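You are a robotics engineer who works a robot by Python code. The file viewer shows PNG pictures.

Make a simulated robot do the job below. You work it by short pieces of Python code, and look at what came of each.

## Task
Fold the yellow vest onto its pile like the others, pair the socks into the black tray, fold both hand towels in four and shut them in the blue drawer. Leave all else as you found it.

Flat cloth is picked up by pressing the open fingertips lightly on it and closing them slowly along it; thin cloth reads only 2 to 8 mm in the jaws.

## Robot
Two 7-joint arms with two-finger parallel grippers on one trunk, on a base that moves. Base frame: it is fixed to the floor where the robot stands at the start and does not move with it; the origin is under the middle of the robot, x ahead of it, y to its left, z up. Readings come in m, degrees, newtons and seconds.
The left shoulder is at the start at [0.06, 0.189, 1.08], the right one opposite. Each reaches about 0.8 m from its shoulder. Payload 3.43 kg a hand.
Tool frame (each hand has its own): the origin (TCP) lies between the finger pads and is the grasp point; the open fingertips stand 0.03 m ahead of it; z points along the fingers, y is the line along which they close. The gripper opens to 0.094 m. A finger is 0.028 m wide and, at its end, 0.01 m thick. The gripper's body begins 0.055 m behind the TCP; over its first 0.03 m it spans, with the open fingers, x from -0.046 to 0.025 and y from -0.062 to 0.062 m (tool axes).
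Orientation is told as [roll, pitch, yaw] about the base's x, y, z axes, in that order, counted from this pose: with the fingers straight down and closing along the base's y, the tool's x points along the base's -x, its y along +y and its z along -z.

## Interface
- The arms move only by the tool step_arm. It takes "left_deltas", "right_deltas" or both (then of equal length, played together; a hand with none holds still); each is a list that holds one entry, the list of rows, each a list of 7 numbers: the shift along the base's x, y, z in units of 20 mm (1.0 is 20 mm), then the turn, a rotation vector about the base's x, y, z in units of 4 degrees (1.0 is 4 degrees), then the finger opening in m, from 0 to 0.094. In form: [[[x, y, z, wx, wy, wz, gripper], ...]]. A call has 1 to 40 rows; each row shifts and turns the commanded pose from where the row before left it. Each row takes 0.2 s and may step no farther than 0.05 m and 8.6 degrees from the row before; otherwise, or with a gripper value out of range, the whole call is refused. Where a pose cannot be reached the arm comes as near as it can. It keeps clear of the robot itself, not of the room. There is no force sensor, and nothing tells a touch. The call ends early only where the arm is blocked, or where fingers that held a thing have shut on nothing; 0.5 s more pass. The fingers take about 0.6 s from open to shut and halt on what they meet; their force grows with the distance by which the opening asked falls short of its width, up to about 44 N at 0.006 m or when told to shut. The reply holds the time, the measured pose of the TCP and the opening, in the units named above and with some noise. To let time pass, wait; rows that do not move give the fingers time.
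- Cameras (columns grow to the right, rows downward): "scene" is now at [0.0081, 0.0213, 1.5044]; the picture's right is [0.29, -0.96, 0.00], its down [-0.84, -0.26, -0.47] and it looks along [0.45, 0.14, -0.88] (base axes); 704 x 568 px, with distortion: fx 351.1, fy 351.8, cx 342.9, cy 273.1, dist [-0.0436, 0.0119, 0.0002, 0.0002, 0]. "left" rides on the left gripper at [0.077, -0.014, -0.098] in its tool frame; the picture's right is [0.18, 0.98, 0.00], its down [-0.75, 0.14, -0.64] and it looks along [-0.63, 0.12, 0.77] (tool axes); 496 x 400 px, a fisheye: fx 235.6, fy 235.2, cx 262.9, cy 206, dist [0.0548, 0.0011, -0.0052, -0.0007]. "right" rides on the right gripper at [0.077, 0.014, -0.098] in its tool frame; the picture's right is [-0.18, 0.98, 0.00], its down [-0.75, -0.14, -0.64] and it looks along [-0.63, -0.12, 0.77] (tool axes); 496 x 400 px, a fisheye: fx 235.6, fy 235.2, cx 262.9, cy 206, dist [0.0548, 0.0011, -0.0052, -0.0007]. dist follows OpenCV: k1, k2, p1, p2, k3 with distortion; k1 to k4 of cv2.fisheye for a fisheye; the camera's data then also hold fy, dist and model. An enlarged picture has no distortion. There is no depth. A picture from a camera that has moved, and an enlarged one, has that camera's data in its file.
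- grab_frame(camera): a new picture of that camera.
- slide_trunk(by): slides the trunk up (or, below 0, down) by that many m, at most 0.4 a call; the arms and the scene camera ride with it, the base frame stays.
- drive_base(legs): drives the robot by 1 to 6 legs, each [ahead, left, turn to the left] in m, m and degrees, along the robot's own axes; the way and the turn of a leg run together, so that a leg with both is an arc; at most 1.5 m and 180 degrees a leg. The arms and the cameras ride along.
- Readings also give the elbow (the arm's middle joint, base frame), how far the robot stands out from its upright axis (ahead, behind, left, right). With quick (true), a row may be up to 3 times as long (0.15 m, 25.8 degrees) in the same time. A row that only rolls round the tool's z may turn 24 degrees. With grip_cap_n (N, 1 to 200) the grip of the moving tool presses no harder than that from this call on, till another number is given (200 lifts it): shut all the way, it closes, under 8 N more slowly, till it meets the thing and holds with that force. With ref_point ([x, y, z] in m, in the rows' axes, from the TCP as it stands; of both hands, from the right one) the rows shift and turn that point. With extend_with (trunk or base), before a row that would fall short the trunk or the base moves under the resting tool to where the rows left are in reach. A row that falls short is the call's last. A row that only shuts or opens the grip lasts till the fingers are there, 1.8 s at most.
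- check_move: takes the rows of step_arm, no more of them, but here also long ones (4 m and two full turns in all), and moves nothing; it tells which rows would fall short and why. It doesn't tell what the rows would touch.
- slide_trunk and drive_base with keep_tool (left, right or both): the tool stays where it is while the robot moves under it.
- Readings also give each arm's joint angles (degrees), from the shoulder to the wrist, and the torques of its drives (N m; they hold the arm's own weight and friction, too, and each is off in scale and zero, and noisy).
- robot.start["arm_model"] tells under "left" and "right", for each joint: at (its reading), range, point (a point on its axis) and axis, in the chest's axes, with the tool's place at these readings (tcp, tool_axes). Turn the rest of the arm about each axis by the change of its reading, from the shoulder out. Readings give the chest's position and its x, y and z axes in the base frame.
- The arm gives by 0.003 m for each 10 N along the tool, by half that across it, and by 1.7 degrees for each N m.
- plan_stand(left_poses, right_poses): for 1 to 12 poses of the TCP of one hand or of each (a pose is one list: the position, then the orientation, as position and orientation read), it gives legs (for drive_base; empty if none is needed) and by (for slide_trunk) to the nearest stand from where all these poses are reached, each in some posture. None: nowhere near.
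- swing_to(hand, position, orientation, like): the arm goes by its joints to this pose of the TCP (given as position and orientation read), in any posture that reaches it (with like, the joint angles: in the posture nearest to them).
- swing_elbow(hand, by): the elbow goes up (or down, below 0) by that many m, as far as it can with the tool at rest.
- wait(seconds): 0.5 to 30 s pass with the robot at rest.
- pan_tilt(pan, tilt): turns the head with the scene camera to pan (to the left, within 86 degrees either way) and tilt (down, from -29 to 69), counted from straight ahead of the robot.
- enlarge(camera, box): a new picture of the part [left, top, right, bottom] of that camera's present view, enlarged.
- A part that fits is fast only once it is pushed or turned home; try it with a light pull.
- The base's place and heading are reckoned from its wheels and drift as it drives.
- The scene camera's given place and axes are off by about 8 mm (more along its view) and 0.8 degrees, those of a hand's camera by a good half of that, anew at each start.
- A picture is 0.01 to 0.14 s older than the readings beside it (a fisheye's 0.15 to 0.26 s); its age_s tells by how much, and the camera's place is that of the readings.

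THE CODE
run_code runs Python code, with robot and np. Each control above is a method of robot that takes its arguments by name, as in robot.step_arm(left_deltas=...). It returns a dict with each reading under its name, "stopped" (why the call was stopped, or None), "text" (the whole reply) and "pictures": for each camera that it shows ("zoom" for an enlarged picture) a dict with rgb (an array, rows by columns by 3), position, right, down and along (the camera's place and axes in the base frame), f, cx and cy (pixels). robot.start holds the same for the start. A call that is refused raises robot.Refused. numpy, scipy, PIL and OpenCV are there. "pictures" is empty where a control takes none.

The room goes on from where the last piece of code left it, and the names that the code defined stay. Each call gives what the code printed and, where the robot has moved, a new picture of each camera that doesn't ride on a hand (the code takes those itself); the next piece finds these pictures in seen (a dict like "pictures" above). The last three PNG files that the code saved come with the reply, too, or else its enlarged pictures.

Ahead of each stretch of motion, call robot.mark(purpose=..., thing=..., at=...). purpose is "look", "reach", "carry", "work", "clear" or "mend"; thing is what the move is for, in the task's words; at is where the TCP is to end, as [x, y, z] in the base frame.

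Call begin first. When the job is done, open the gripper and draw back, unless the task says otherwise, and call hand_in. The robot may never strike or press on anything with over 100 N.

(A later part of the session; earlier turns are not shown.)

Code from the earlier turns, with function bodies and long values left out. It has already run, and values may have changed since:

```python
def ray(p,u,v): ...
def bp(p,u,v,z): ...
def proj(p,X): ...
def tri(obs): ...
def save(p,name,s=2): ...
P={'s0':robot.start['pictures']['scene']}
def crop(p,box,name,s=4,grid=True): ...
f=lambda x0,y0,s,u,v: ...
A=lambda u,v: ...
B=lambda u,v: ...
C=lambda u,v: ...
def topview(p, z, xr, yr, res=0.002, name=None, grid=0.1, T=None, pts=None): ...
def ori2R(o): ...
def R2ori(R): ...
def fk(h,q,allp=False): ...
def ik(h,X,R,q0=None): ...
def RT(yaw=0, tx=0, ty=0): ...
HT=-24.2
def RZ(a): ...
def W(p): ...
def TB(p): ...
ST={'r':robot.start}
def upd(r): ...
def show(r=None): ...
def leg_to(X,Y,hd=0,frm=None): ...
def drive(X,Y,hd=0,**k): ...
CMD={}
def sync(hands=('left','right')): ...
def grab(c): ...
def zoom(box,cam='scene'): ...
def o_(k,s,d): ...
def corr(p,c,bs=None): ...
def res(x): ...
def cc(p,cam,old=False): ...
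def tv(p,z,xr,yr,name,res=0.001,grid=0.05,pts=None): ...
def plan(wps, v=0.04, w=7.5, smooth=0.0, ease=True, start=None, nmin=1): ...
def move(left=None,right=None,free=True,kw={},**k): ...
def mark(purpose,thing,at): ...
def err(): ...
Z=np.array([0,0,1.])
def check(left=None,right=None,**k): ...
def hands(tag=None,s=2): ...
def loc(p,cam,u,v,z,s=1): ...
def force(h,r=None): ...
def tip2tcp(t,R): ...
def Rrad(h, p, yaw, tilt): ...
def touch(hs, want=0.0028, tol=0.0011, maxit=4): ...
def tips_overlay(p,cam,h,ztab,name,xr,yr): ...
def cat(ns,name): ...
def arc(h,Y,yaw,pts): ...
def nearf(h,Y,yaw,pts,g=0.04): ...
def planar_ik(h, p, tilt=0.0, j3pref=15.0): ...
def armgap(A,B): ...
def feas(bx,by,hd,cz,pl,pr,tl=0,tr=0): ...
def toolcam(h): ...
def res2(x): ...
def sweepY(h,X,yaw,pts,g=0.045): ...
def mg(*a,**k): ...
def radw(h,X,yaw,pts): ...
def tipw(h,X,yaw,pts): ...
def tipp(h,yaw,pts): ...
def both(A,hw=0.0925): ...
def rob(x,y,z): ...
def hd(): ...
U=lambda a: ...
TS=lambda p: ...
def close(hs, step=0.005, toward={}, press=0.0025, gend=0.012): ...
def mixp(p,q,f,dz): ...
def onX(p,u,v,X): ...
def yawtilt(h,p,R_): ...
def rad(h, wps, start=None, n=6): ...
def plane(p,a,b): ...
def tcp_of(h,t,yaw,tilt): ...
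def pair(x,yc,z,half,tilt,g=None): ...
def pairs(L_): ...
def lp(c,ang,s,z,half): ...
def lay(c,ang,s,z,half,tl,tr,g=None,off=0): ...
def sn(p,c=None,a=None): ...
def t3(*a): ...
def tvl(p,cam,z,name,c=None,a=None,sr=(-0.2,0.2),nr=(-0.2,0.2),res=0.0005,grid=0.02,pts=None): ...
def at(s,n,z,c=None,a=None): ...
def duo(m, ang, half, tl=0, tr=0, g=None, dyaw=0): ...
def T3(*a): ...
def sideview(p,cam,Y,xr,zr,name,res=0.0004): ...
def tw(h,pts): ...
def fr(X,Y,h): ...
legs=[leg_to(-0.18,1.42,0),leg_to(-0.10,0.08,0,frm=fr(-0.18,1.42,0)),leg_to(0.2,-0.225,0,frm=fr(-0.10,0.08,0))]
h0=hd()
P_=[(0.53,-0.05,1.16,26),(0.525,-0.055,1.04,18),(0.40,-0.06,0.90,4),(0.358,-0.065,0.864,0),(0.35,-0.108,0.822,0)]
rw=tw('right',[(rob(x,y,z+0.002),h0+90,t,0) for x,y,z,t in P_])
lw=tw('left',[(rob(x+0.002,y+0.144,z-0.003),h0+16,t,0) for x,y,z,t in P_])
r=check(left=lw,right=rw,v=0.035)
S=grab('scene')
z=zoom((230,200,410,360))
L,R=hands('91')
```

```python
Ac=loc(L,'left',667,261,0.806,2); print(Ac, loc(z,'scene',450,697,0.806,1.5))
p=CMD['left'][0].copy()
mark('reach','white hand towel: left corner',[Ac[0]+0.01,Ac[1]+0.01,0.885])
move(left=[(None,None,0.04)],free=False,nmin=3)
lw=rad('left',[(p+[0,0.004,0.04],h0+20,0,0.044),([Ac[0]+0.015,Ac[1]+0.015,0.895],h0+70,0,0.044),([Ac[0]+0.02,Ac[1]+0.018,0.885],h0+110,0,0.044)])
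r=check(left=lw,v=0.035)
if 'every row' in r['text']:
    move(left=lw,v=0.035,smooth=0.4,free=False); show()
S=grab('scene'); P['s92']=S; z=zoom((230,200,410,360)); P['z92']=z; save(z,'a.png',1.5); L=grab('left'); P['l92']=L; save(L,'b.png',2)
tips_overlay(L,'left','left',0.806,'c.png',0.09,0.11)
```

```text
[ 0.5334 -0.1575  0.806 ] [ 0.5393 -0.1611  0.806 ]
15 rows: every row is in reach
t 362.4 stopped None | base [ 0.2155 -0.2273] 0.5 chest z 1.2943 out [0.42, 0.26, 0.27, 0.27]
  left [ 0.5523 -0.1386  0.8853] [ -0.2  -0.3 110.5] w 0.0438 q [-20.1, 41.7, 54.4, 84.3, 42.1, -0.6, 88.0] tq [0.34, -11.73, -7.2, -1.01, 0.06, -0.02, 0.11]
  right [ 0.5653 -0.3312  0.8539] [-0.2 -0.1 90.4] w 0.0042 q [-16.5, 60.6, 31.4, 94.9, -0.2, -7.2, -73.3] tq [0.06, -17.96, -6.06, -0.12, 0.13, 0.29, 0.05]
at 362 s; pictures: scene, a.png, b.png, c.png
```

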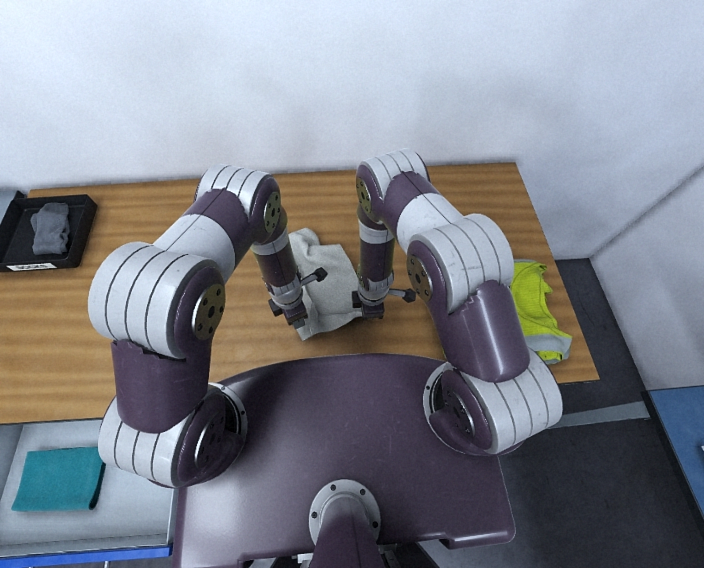

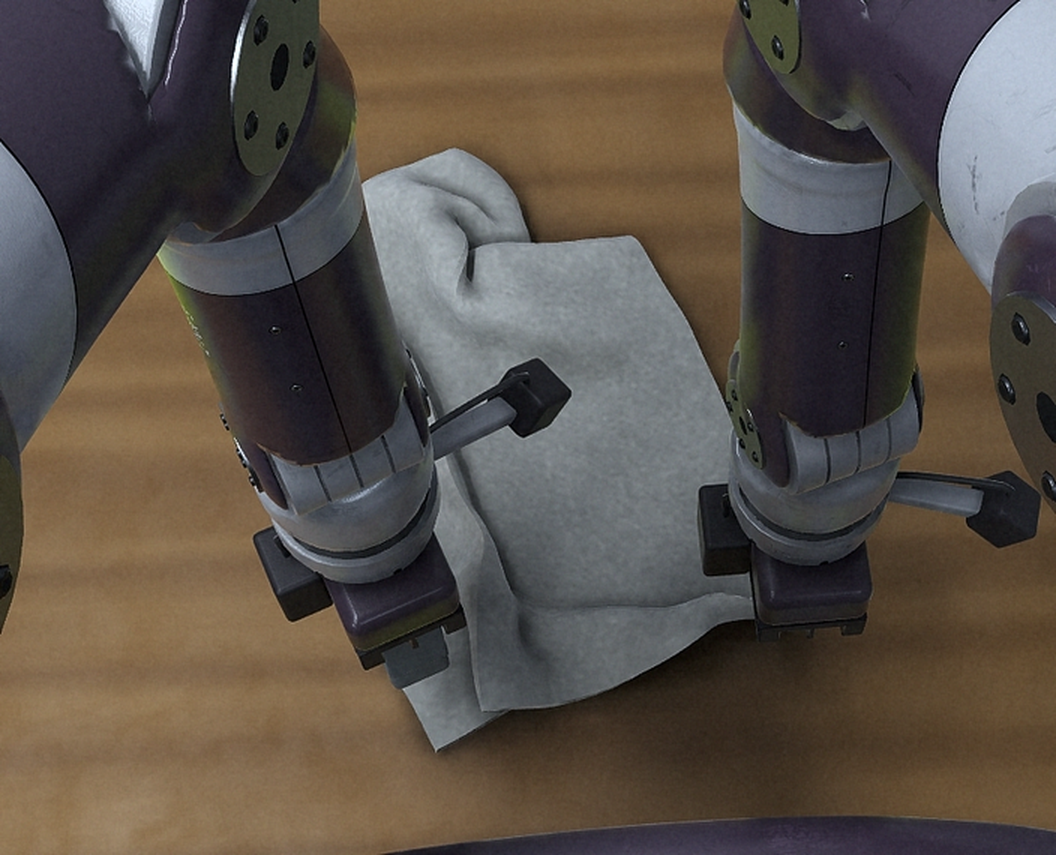

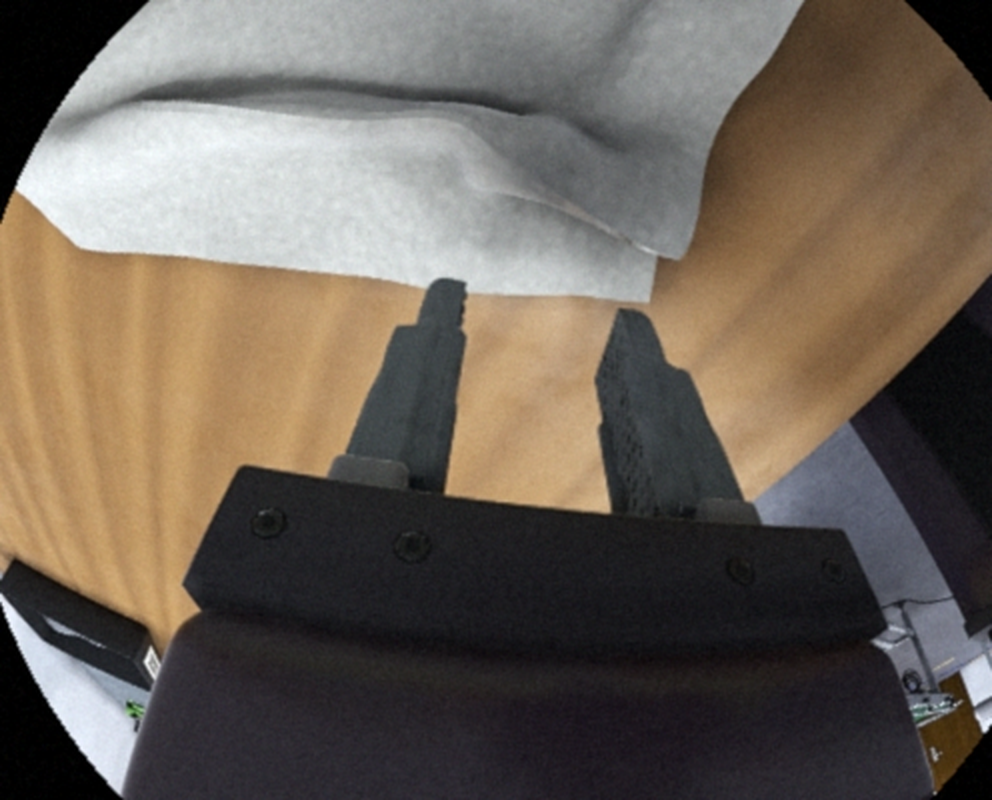

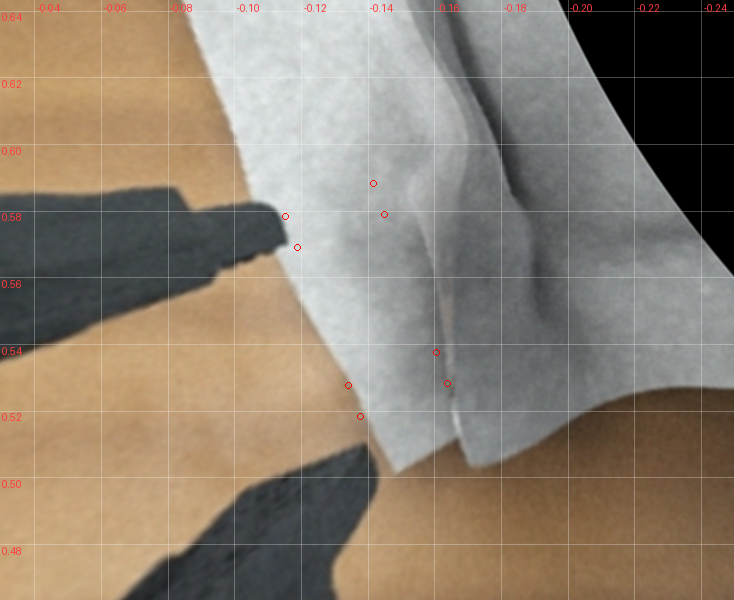

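```python
pr=CMD['right'][0].copy()
rw=rad('right',[(pr+U(-75)*0.02+Z*0.004,h0+98,0,0),(pr+U(-75)*0.055+Z*0.006,h0+105,0,0)])
lw=rad('left',[([0.535,-0.15,0.88],h0+114,0,0.044),([0.524,-0.158,0.868],h0+118,0,0.044)])
r=check(left=lw,right=rw,v=0.018)
if 'every row' in r['text']:
    move(left=lw,right=rw,v=0.018,free=False); show()
S=grab('scene'); P['s93']=S; z=zoom((230,200,410,360)); P['z93']=z; save(z,'a.png',1.5); L=grab('left'); P['l93']=L; save(L,'b.png',2)
tips_overlay(L,'left','left',0.806,'c.png',0.09,0.11)
```

```text
5 rows: every row is in reach
t 364.1 stopped None | base [ 0.2155 -0.2273] 0.5 chest z 1.2943 out [0.43, 0.26, 0.28, 0.26]
  left [ 0.5225 -0.1573  0.8683] [ -0.1  -0.4 118.3] w 0.0438 q [-25.9, 37.5, 67.9, 75.0, 48.9, -0.5, 95.0] tq [0.66, -11.28, -7.0, -0.74, -0.01, 0.09, 0.03]
  right [ 0.5798 -0.3855  0.8601] [ -0.2  -0.1 105.4] w 0.0042 q [-5.8, 59.3, 31.4, 95.2, -1.0, -6.2, -98.1] tq [-0.07, -18.75, -6.44, -0.51, -0.08, 0.01, -0.02]
at 364 s; pictures: scene, a.png, b.png, c.png
```

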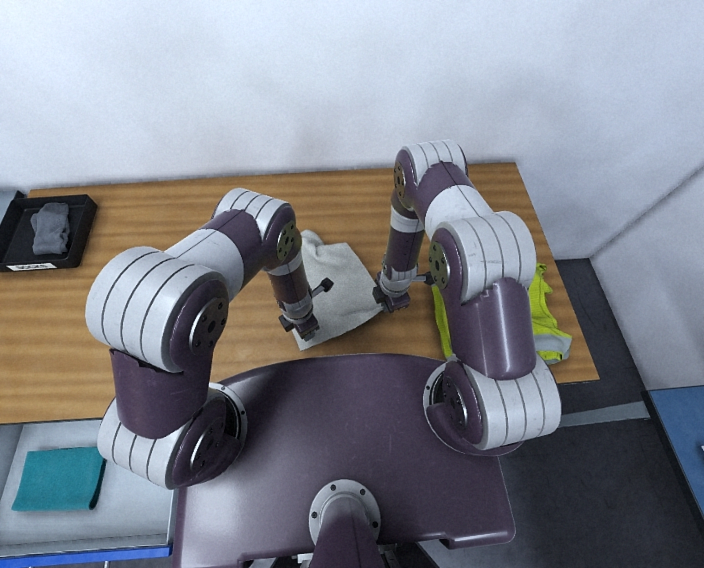

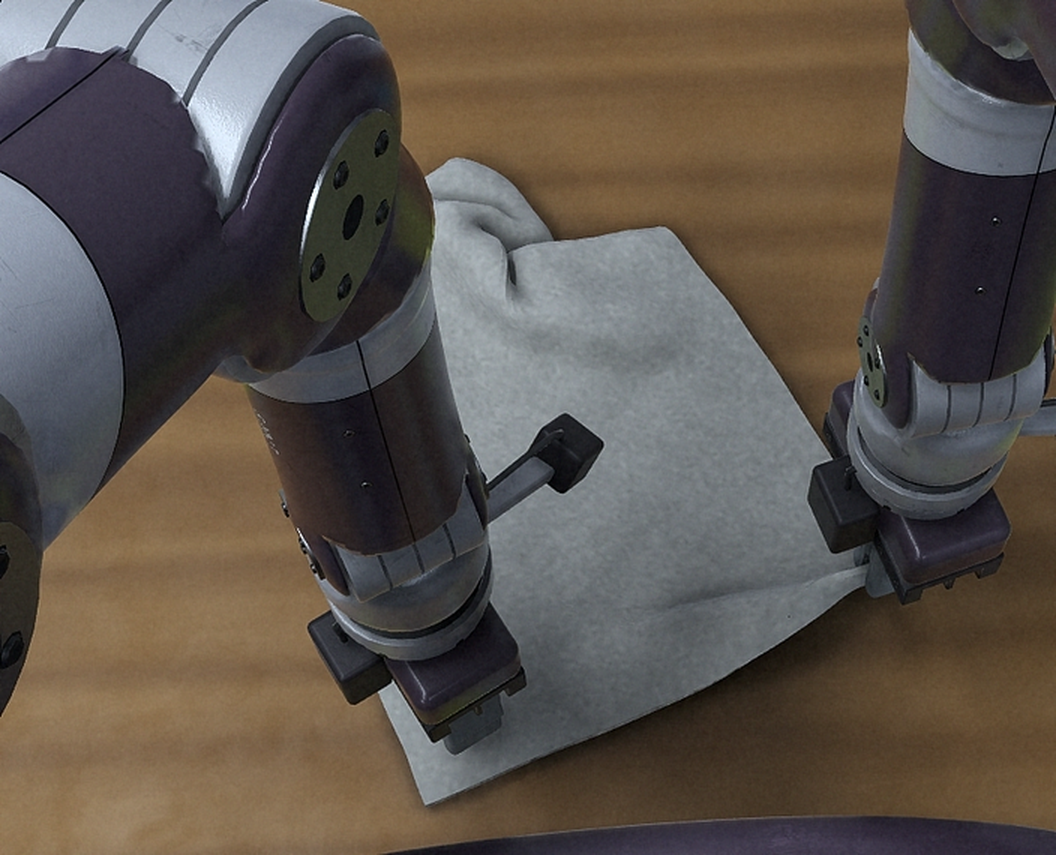

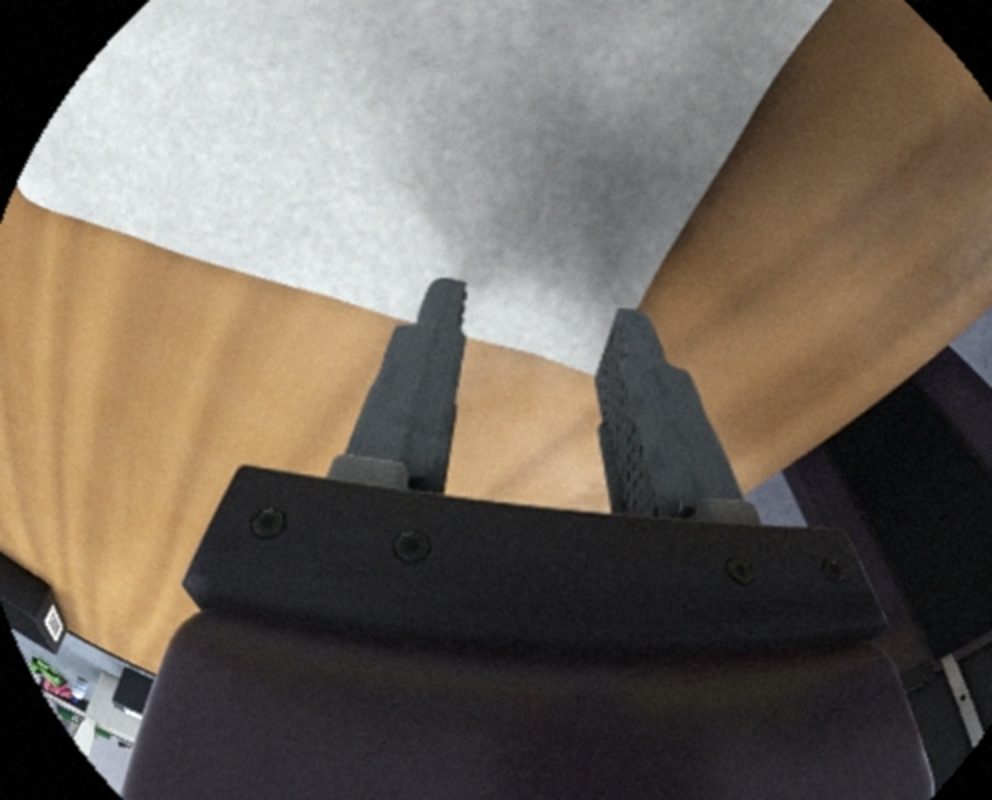

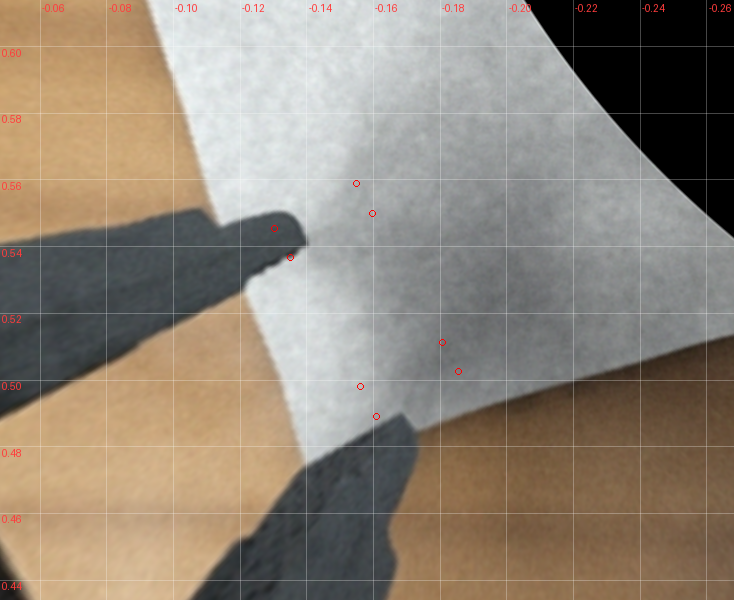

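```python
Ac=np.array([0.473,-0.139,0]); av=19
cA=Ac+U(av-90)*0.015+U(av)*0.018
lw=rad('left',[(cA+Z*0.85+[0.004,0,0],90+av,0,0.044),(cA+Z*0.829,90+av,0,0.044)])
r=check(left=lw,v=0.02); print(cA)
if 'every row' in r['text']:
    mark('reach','white hand towel: left corner',cA+Z*0.829)
    move(left=lw,v=0.02,smooth=0.3,free=False)
    touch(['left'],want=0.0025)
    close(['left'],step=0.005); show()
S=grab('scene'); P['s94']=S; z=zoom((230,200,410,360)); P['z94']=z; save(z,'a.png',1.5); L,R=hands('94')
```

```text
5 rows: every row is in reach
[ 0.4949 -0.1473  0.    ]
  give mm {'left': np.float64(2.6)} z {'left': 0.8316}
closed {'left': 0.0042} None {'left': array([-0.6,  0.3,  2.7]), 'right': array([-1.7, -0.7,  0.3])}
t 374.0 stopped None | base [ 0.2155 -0.2273] 0.5 chest z 1.2943 out [0.43, 0.26, 0.28, 0.26]
  left [ 0.4943 -0.147   0.8317] [ -0.3   0.  108.8] w 0.0042 q [-26.3, 35.7, 87.4, 56.7, 44.4, -0.2, 90.3] tq [0.64, -7.93, -5.14, -1.01, 0.03, -0.1, 0.07]
  right [ 0.579  -0.3861  0.8603] [ -0.2  -0.1 105.4] w 0.0042 q [-5.8, 59.4, 31.4, 95.1, -1.1, -6.1, -98.1] tq [-0.43, -18.15, -6.78, -0.81, -0.01, 0.16, -0.06]
at 374 s; pictures: scene, a.png, b.png, c.png
```

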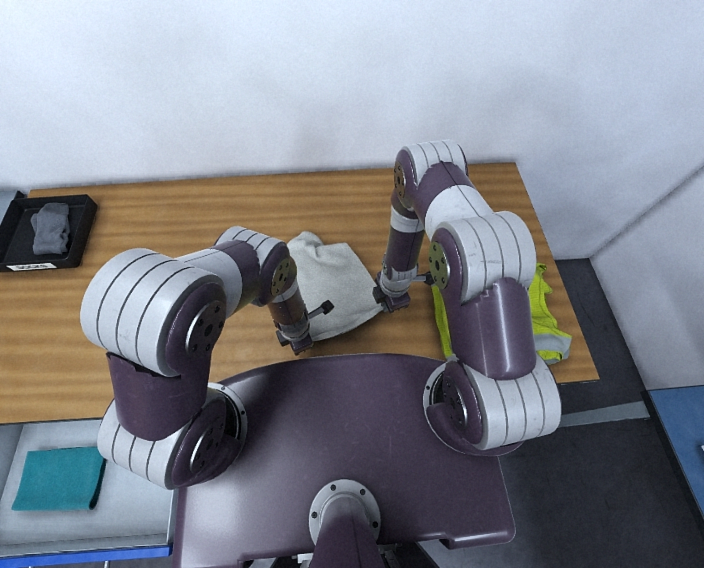

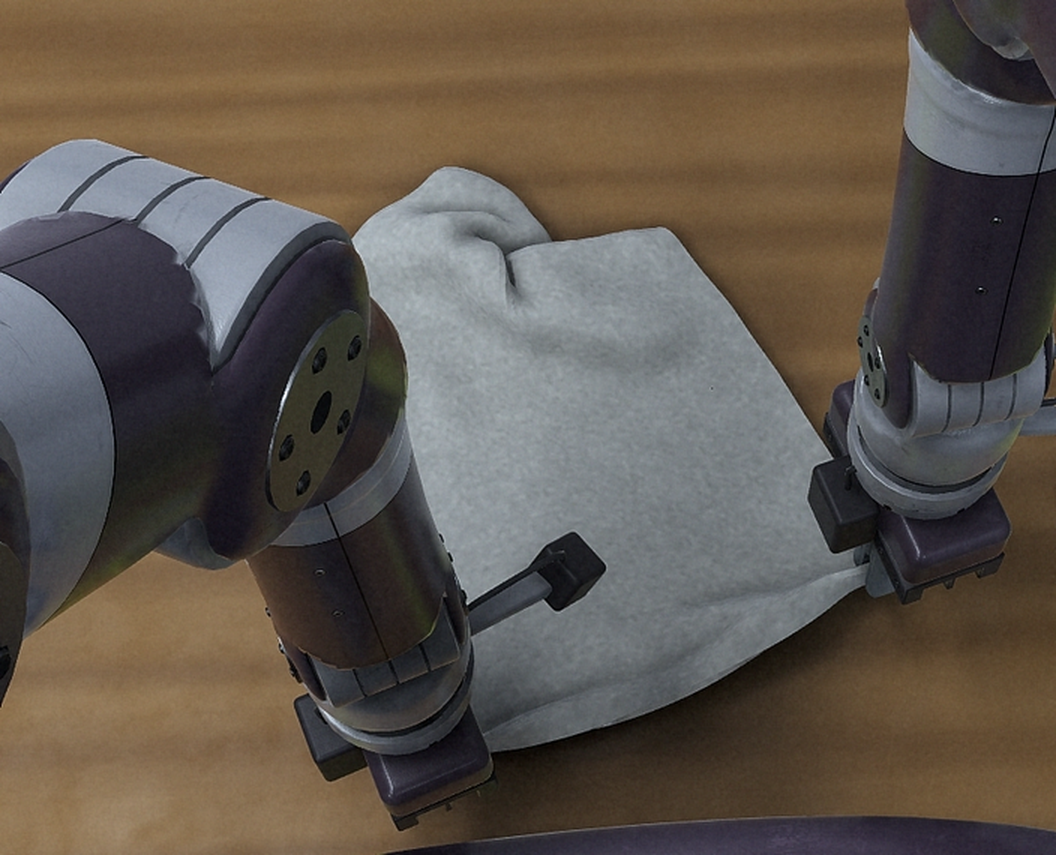

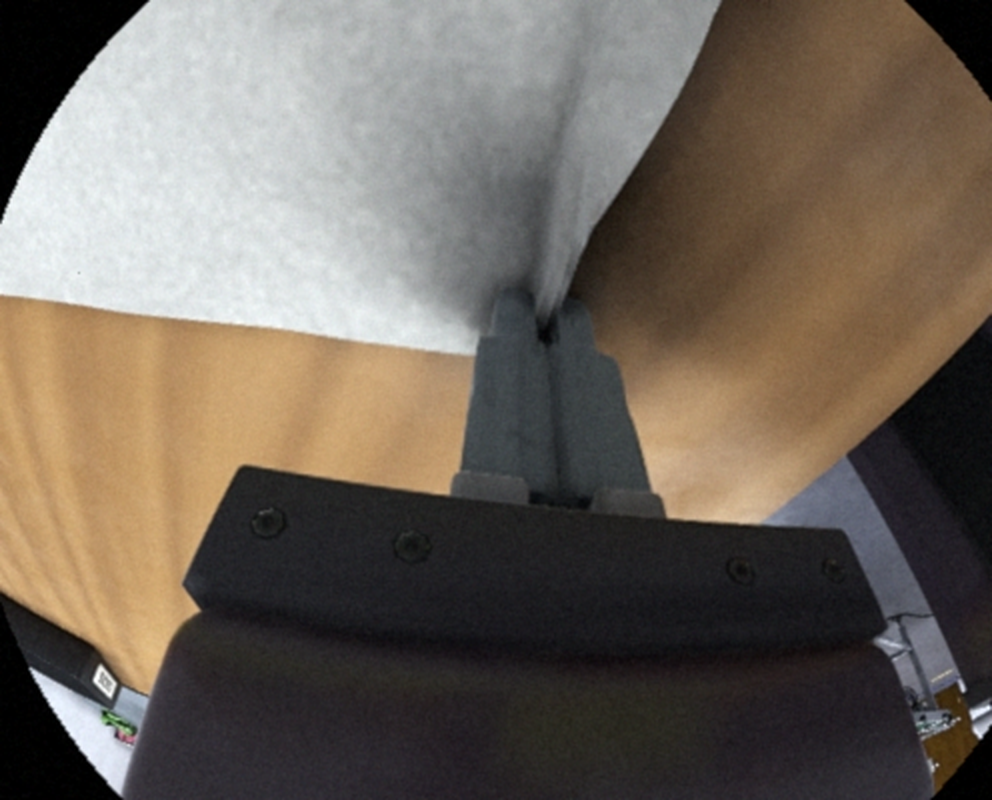

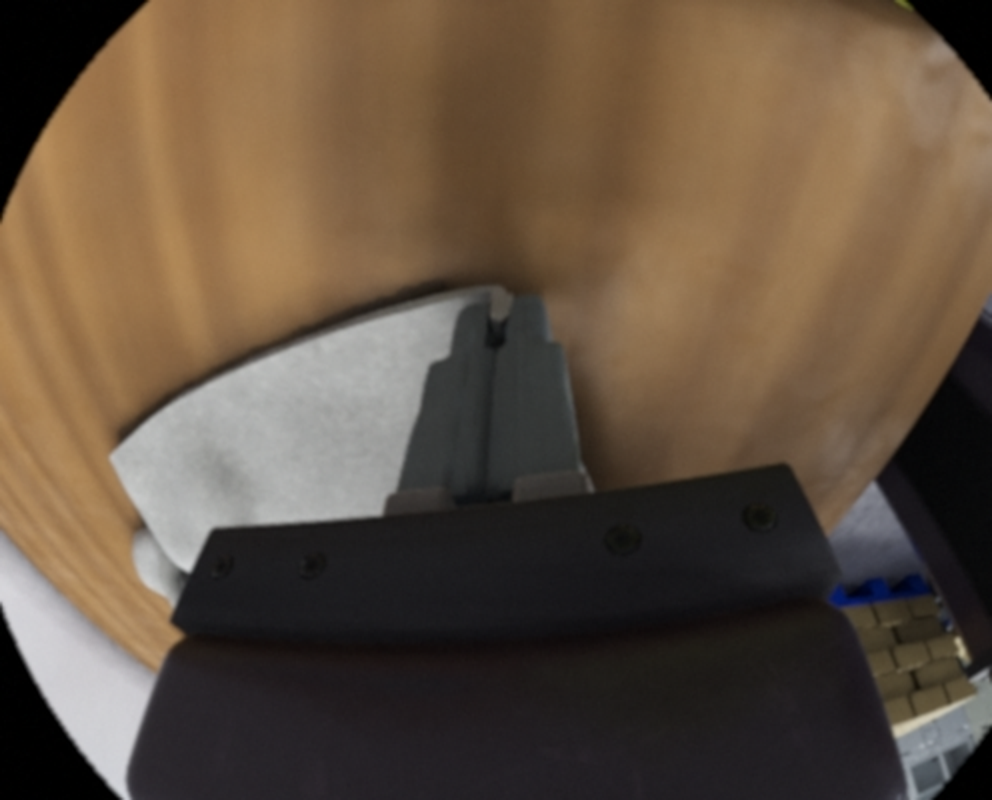

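```python
C1=rob(0.44,0.02,0); A1=hd()+38; H=0.1265
m0=(CMD['left'][0]+CMD['right'][0])/2; dv=CMD['left'][0]-CMD['right'][0]; a0=np.degrees(np.arctan2(dv[1],dv[0])); print(m0,a0,np.linalg.norm(dv))
pts=[duo([m0[0]+0.025,m0[1]+0.01,0.90],a0+1,H,0,3),duo([m0[0]+0.08,m0[1]+0.03,1.06],a0+9,H,6,12),lay(C1,A1,-0.055,1.235,H,13,21)]
l,r_=pairs(pts); r=check(left=l,right=r_,v=0.035)
if 'every row' in r['text']:
    mark('carry','white hand towel: hang it open',l[-1][0])
    move(left=l,right=r_,v=0.035,smooth=0.5,free=False); show(); print(err())
S=grab('scene'); P['s95']=S; save(S,'a.png',2); L,R=hands('95')
```

```text
[ 0.5378 -0.2663  0.8445] 109.83904126000216 0.25494222488541884
15 rows: every row is in reach
t 379.6 stopped None | base [ 0.2155 -0.2273] 0.5 chest z 1.2916 out [0.49, 0.26, 0.27, 0.27]
  left [ 0.526  -0.1354  1.2635] [ -6.7  10.8 127.6] w 0.0039 q [-21.1, -4.4, -5.7, 140.4, -0.1, 37.0, 149.0] tq [0.52, -4.07, -5.74, -4.87, 0.17, -0.31, 0.13]
  right [ 0.6787 -0.3384  1.2651] [-18.6   9.5 126.8] w 0.0039 q [-11.0, 5.7, 12.1, 108.8, -0.6, 32.5, -116.5] tq [-0.4, -11.83, -9.17, -4.95, -0.19, -0.6, 0.03]
{'left': array([-1.2,  0.9,  0.8]), 'right': array([-1.8,  0.3,  0.6])}
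at 381 s; pictures: scene, a.png, b.png, c.png
```

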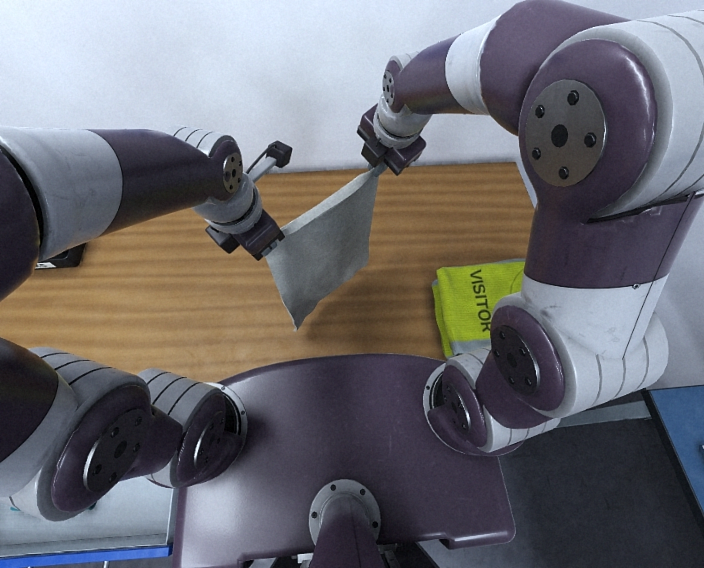

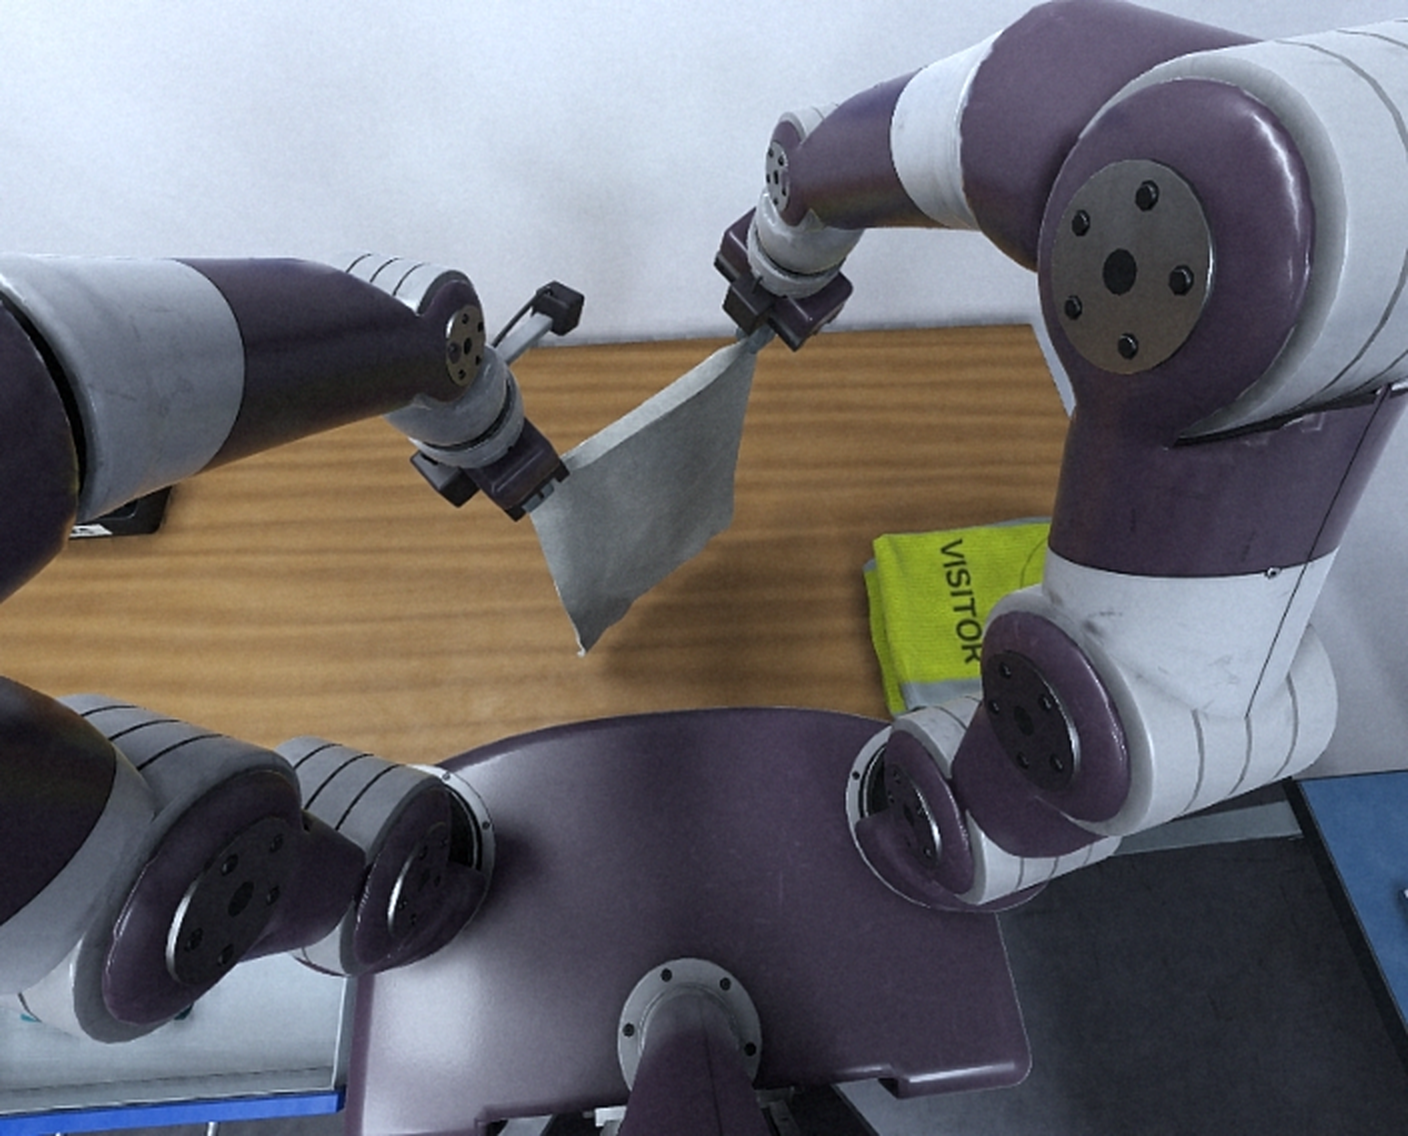

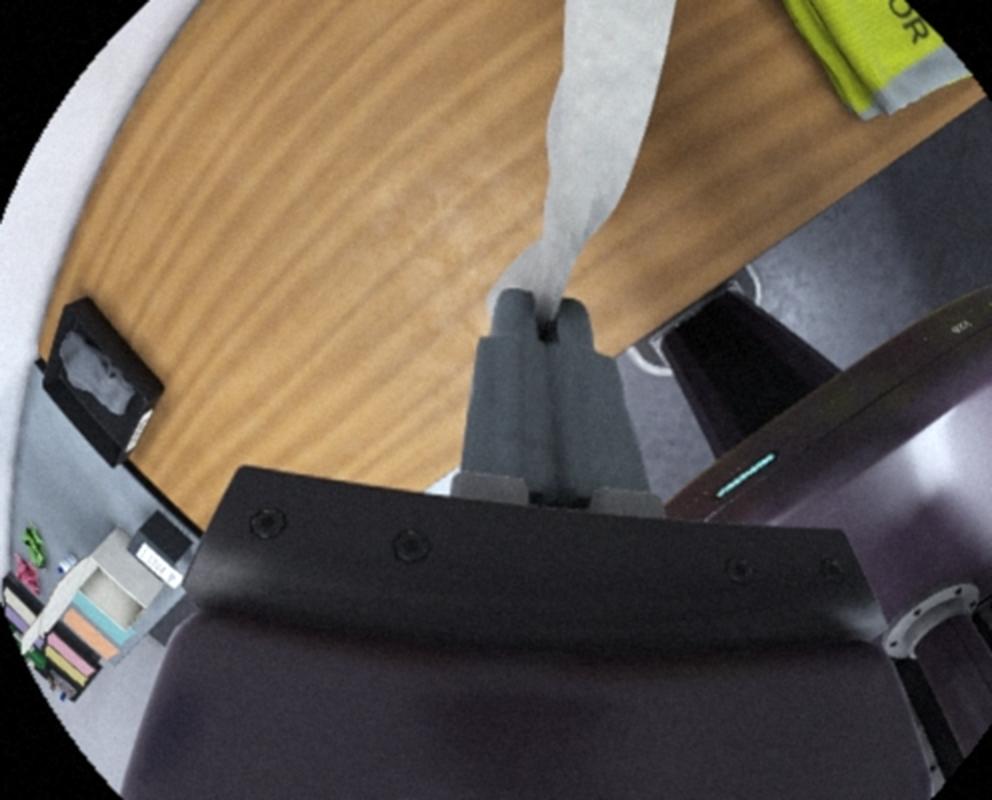

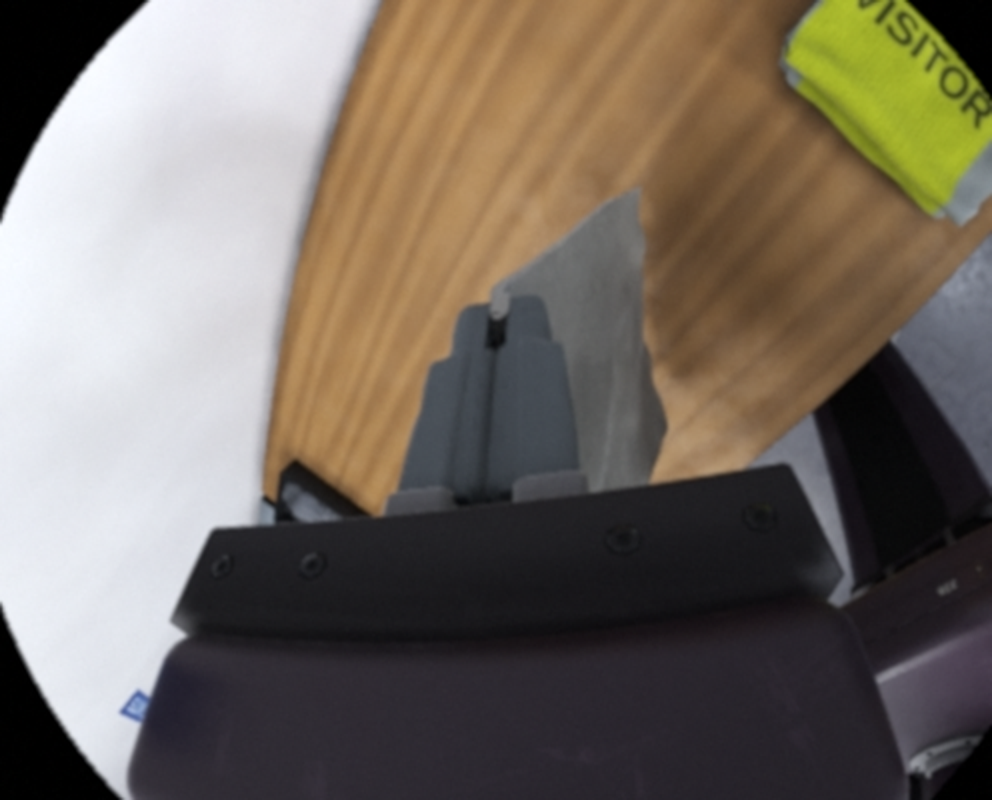

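```python
z=zoom((255,160,395,345)); P['z95']=z; save(z,'a.png',1.6)
z2=zoom((275,295,325,340)); save(z2,'b.png',1.2)
print('D',T3((S,'scene',732,526,2),(R,'right',638,187,2)))
```

```text
D (array([ 0.705, -0.34 ,  0.856]), array([0.001, 0.001]))
at 382 s; pictures: a.png, b.png
```

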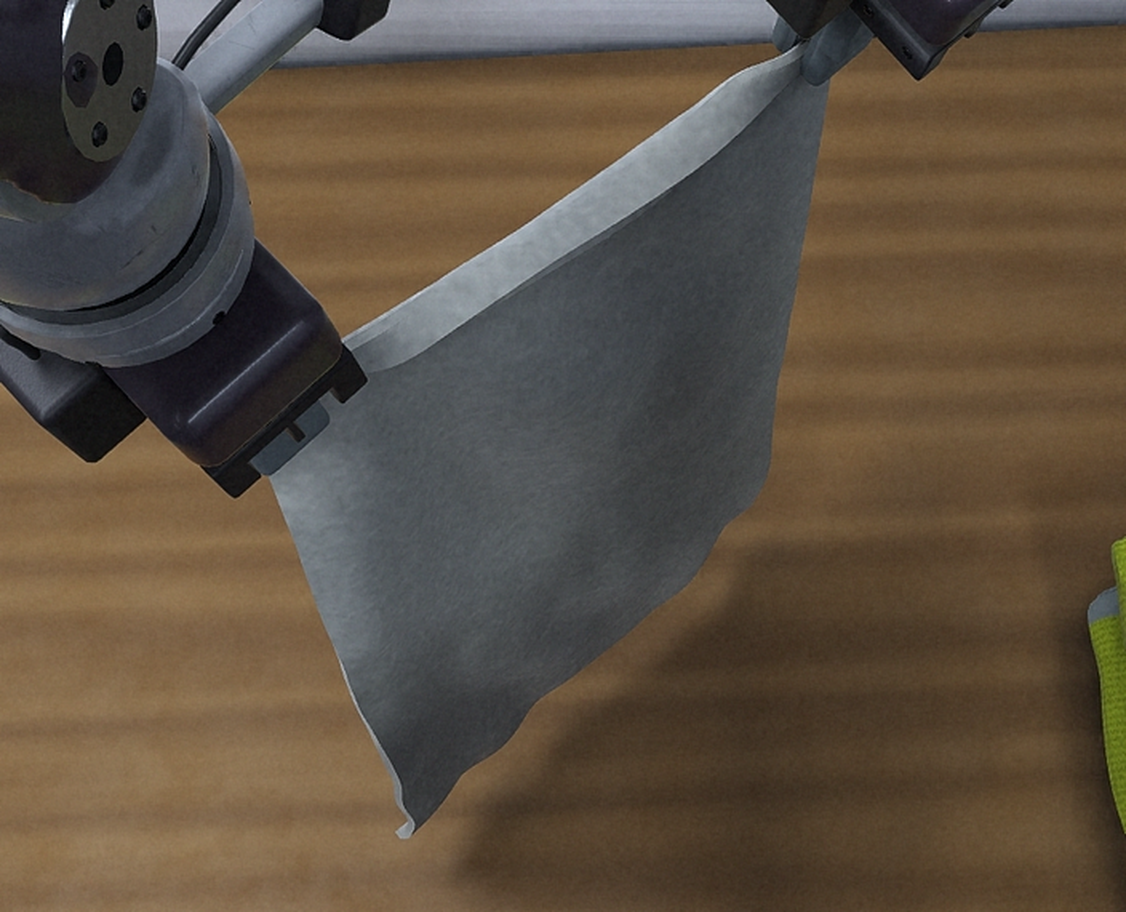

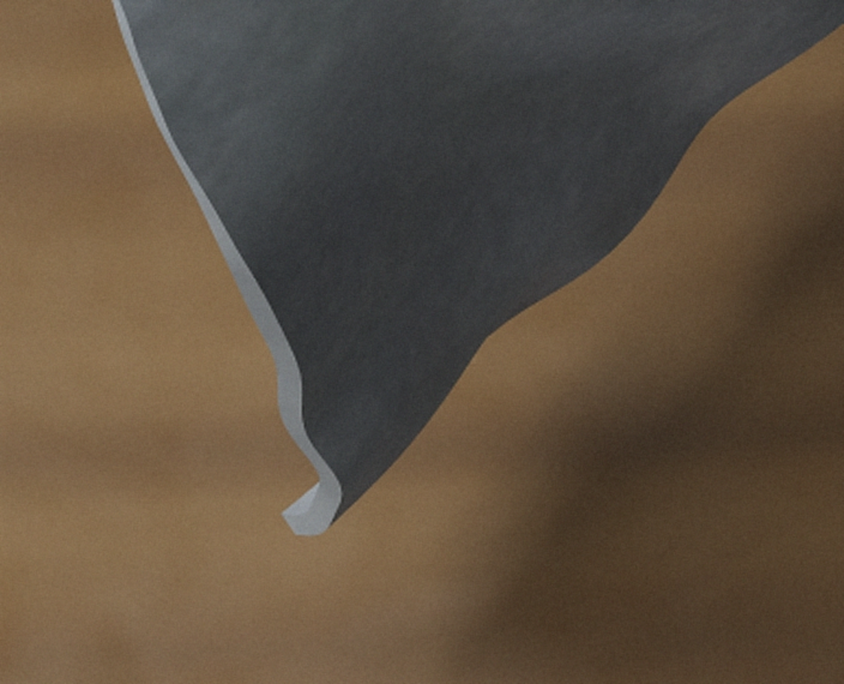

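```python
pts=[lay(C1,A1,-0.105,1.222,H,9,18),lay(C1,A1,-0.136,1.198,H,6,16),lay(C1,A1,-0.112,1.173,H,6,16),lay(C1,A1,-0.025,1.158,H,7,17),lay(C1,A1,0.116,0.970,H,10,20)]
l,r_=pairs(pts); r=check(left=l,right=r_,v=0.027)
if 'every row' in r['text']:
    mark('work','white hand towel: first fold',l[-1][0])
    move(left=l,right=r_,v=0.027,smooth=0.3,free=False); show(); print(err())
S=grab('scene'); P['s96']=S; z=zoom((230,190,400,370)); P['z96']=z; tvl(z,'scene',0.806,'a.png'); L,R=hands('96')
```

```text
18 rows: every row is in reach
t 387.1 stopped None | base [ 0.2155 -0.2273] 0.5 chest z 1.2953 out [0.63, 0.26, 0.27, 0.27]
  left [ 0.6611 -0.0315  0.9989] [ -8.    6.1 128.3] w 0.0039 q [0.9, 42.2, 18.5, 108.2, 1.4, 1.0, 126.0] tq [0.47, -12.64, -8.51, -2.12, 0.05, -0.17, 0.15]
  right [ 0.8135 -0.2334  1.0001] [-19.1   6.8 127.3] w 0.0039 q [-18.7, 62.7, 7.9, 72.2, -0.8, 16.8, -108.5] tq [0.29, -24.98, -11.19, -3.4, -0.05, -0.52, 0.02]
{'left': array([-1.1,  0.9,  0.9]), 'right': array([-1.7,  0.1,  0.4])}
at 387 s; pictures: scene, a.png, b.png, c.png
```

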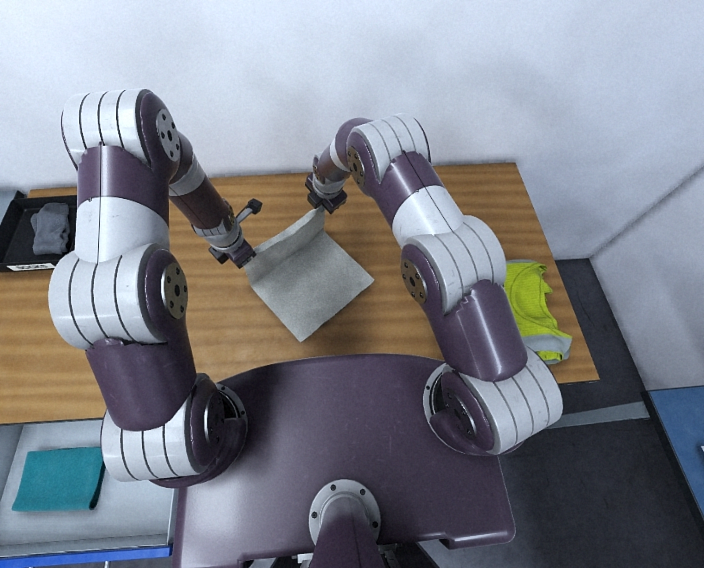

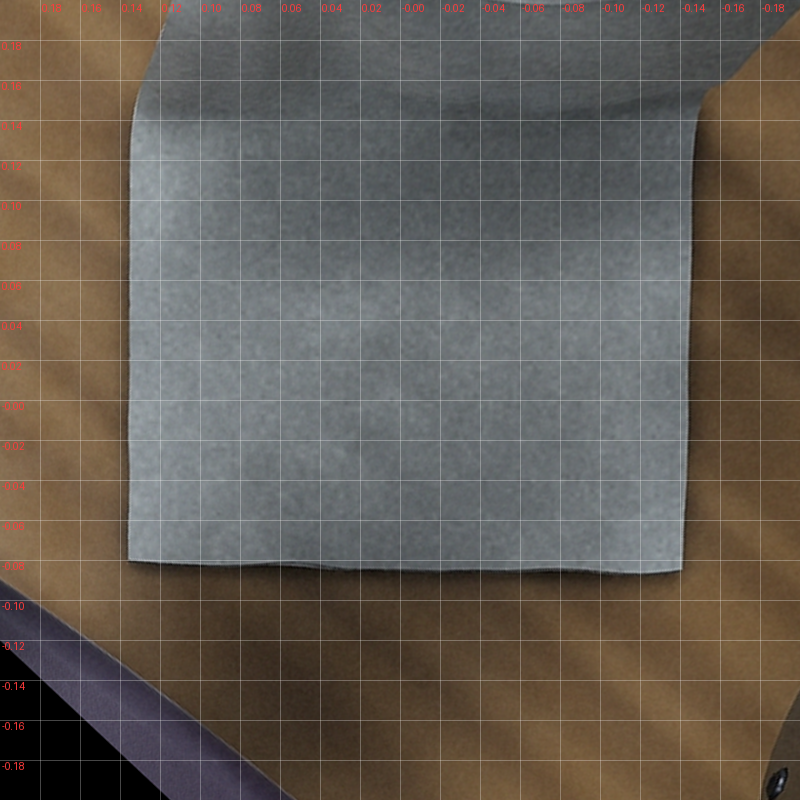

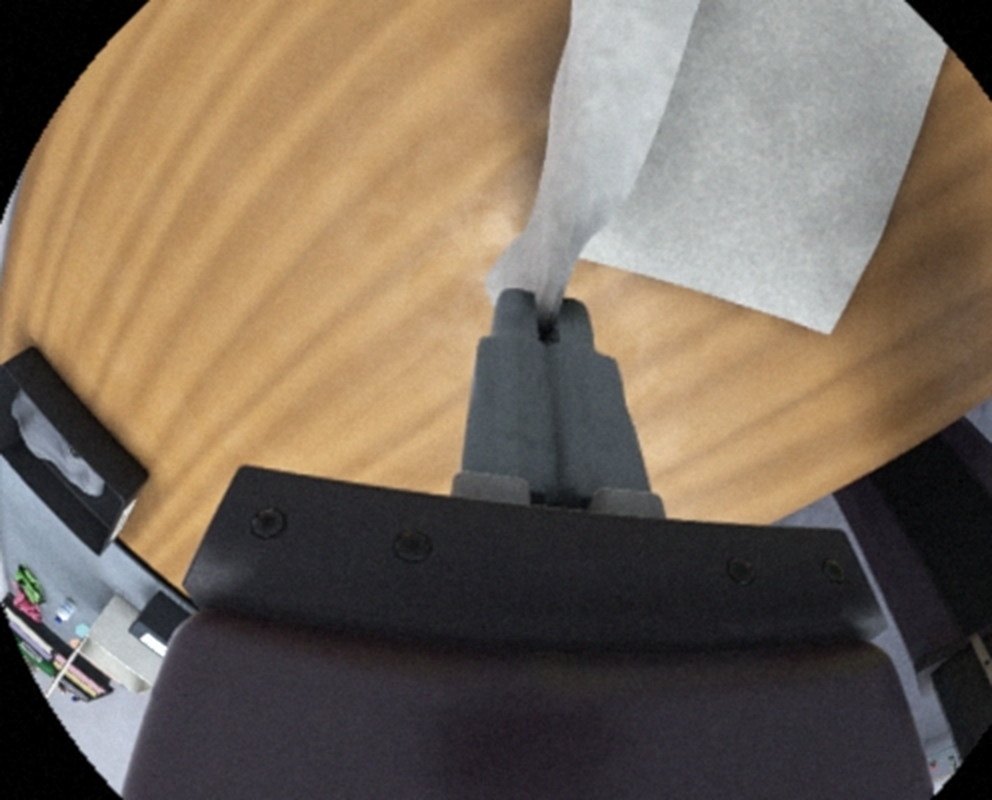

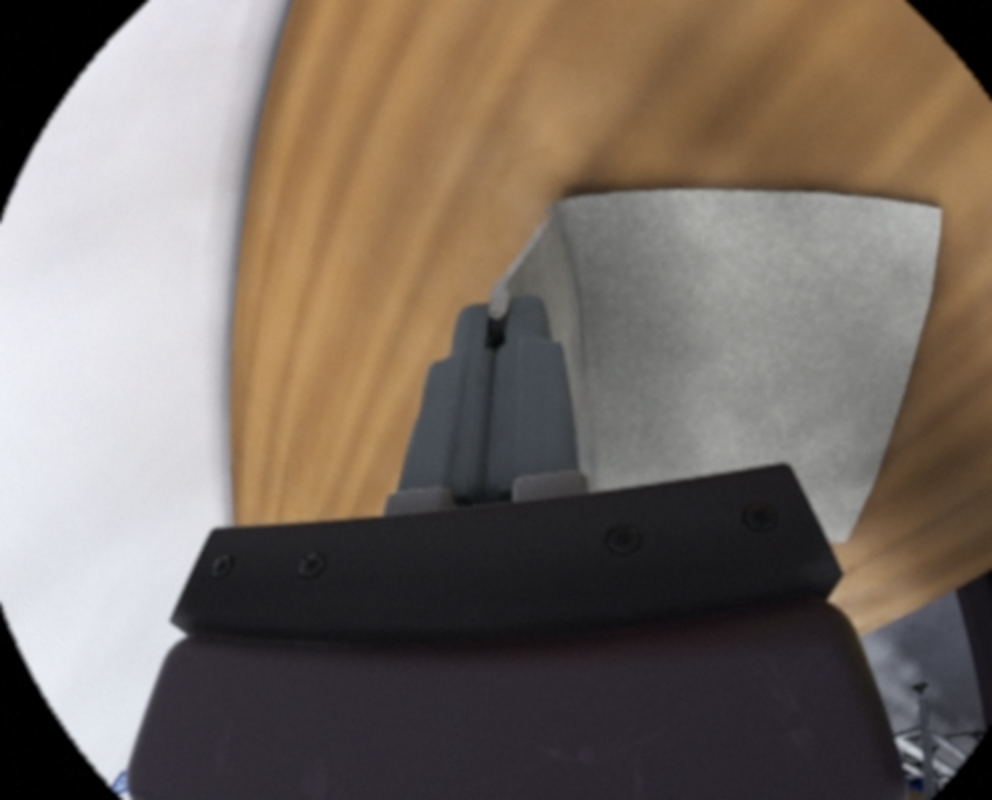

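```python
A2=A1-1.2; C2=C1+U(A1+90)*0.001
pts=[lay(C2,A1-0.3,0.06,0.962,H,7,16),lay(C2,A1-0.8,0.003,0.922,H,4,10),lay(C2,A2,-0.035,0.872,H,1,4),lay(C2,A2,-0.052,0.834,H,0,0)]
l,r_=pairs(pts); r=check(left=l,right=r_,v=0.026)
if 'every row' in r['text']:
    move(left=l,right=r_,v=0.026,smooth=0.5,free=False); show(); print(err())
    S=grab('scene'); P['s97']=S; z=zoom((235,210,400,365)); P['z97']=z; tvl(z,'scene',0.808,'a.png',C2,A2); L,R=hands('97')
```

```text
11 rows: every row is in reach
t 389.9 stopped None | base [ 0.2155 -0.2273] 0.5 chest z 1.295 out [0.52, 0.26, 0.27, 0.27]
  left [ 0.5353 -0.1329  0.8636] [ -0.3  -0.2 127.3] w 0.0039 q [-20.2, 59.4, 30.7, 101.6, 1.8, -11.7, 145.3] tq [0.76, -12.55, -6.2, 0.41, 0.04, 0.17, 0.07]
  right [ 0.6883 -0.3352  0.8652] [ -0.2   0.  127.4] w 0.0042 q [-11.1, 70.4, 16.5, 77.3, 0.2, 15.5, -116.1] tq [0.3, -21.54, -8.78, -1.84, -0.03, 0.21, 0.13]
{'left': array([-1.4,  0.7,  1.1]), 'right': array([-1.7, -0.4, -0.3])}
at 390 s; pictures: scene, a.png, b.png, c.png
```

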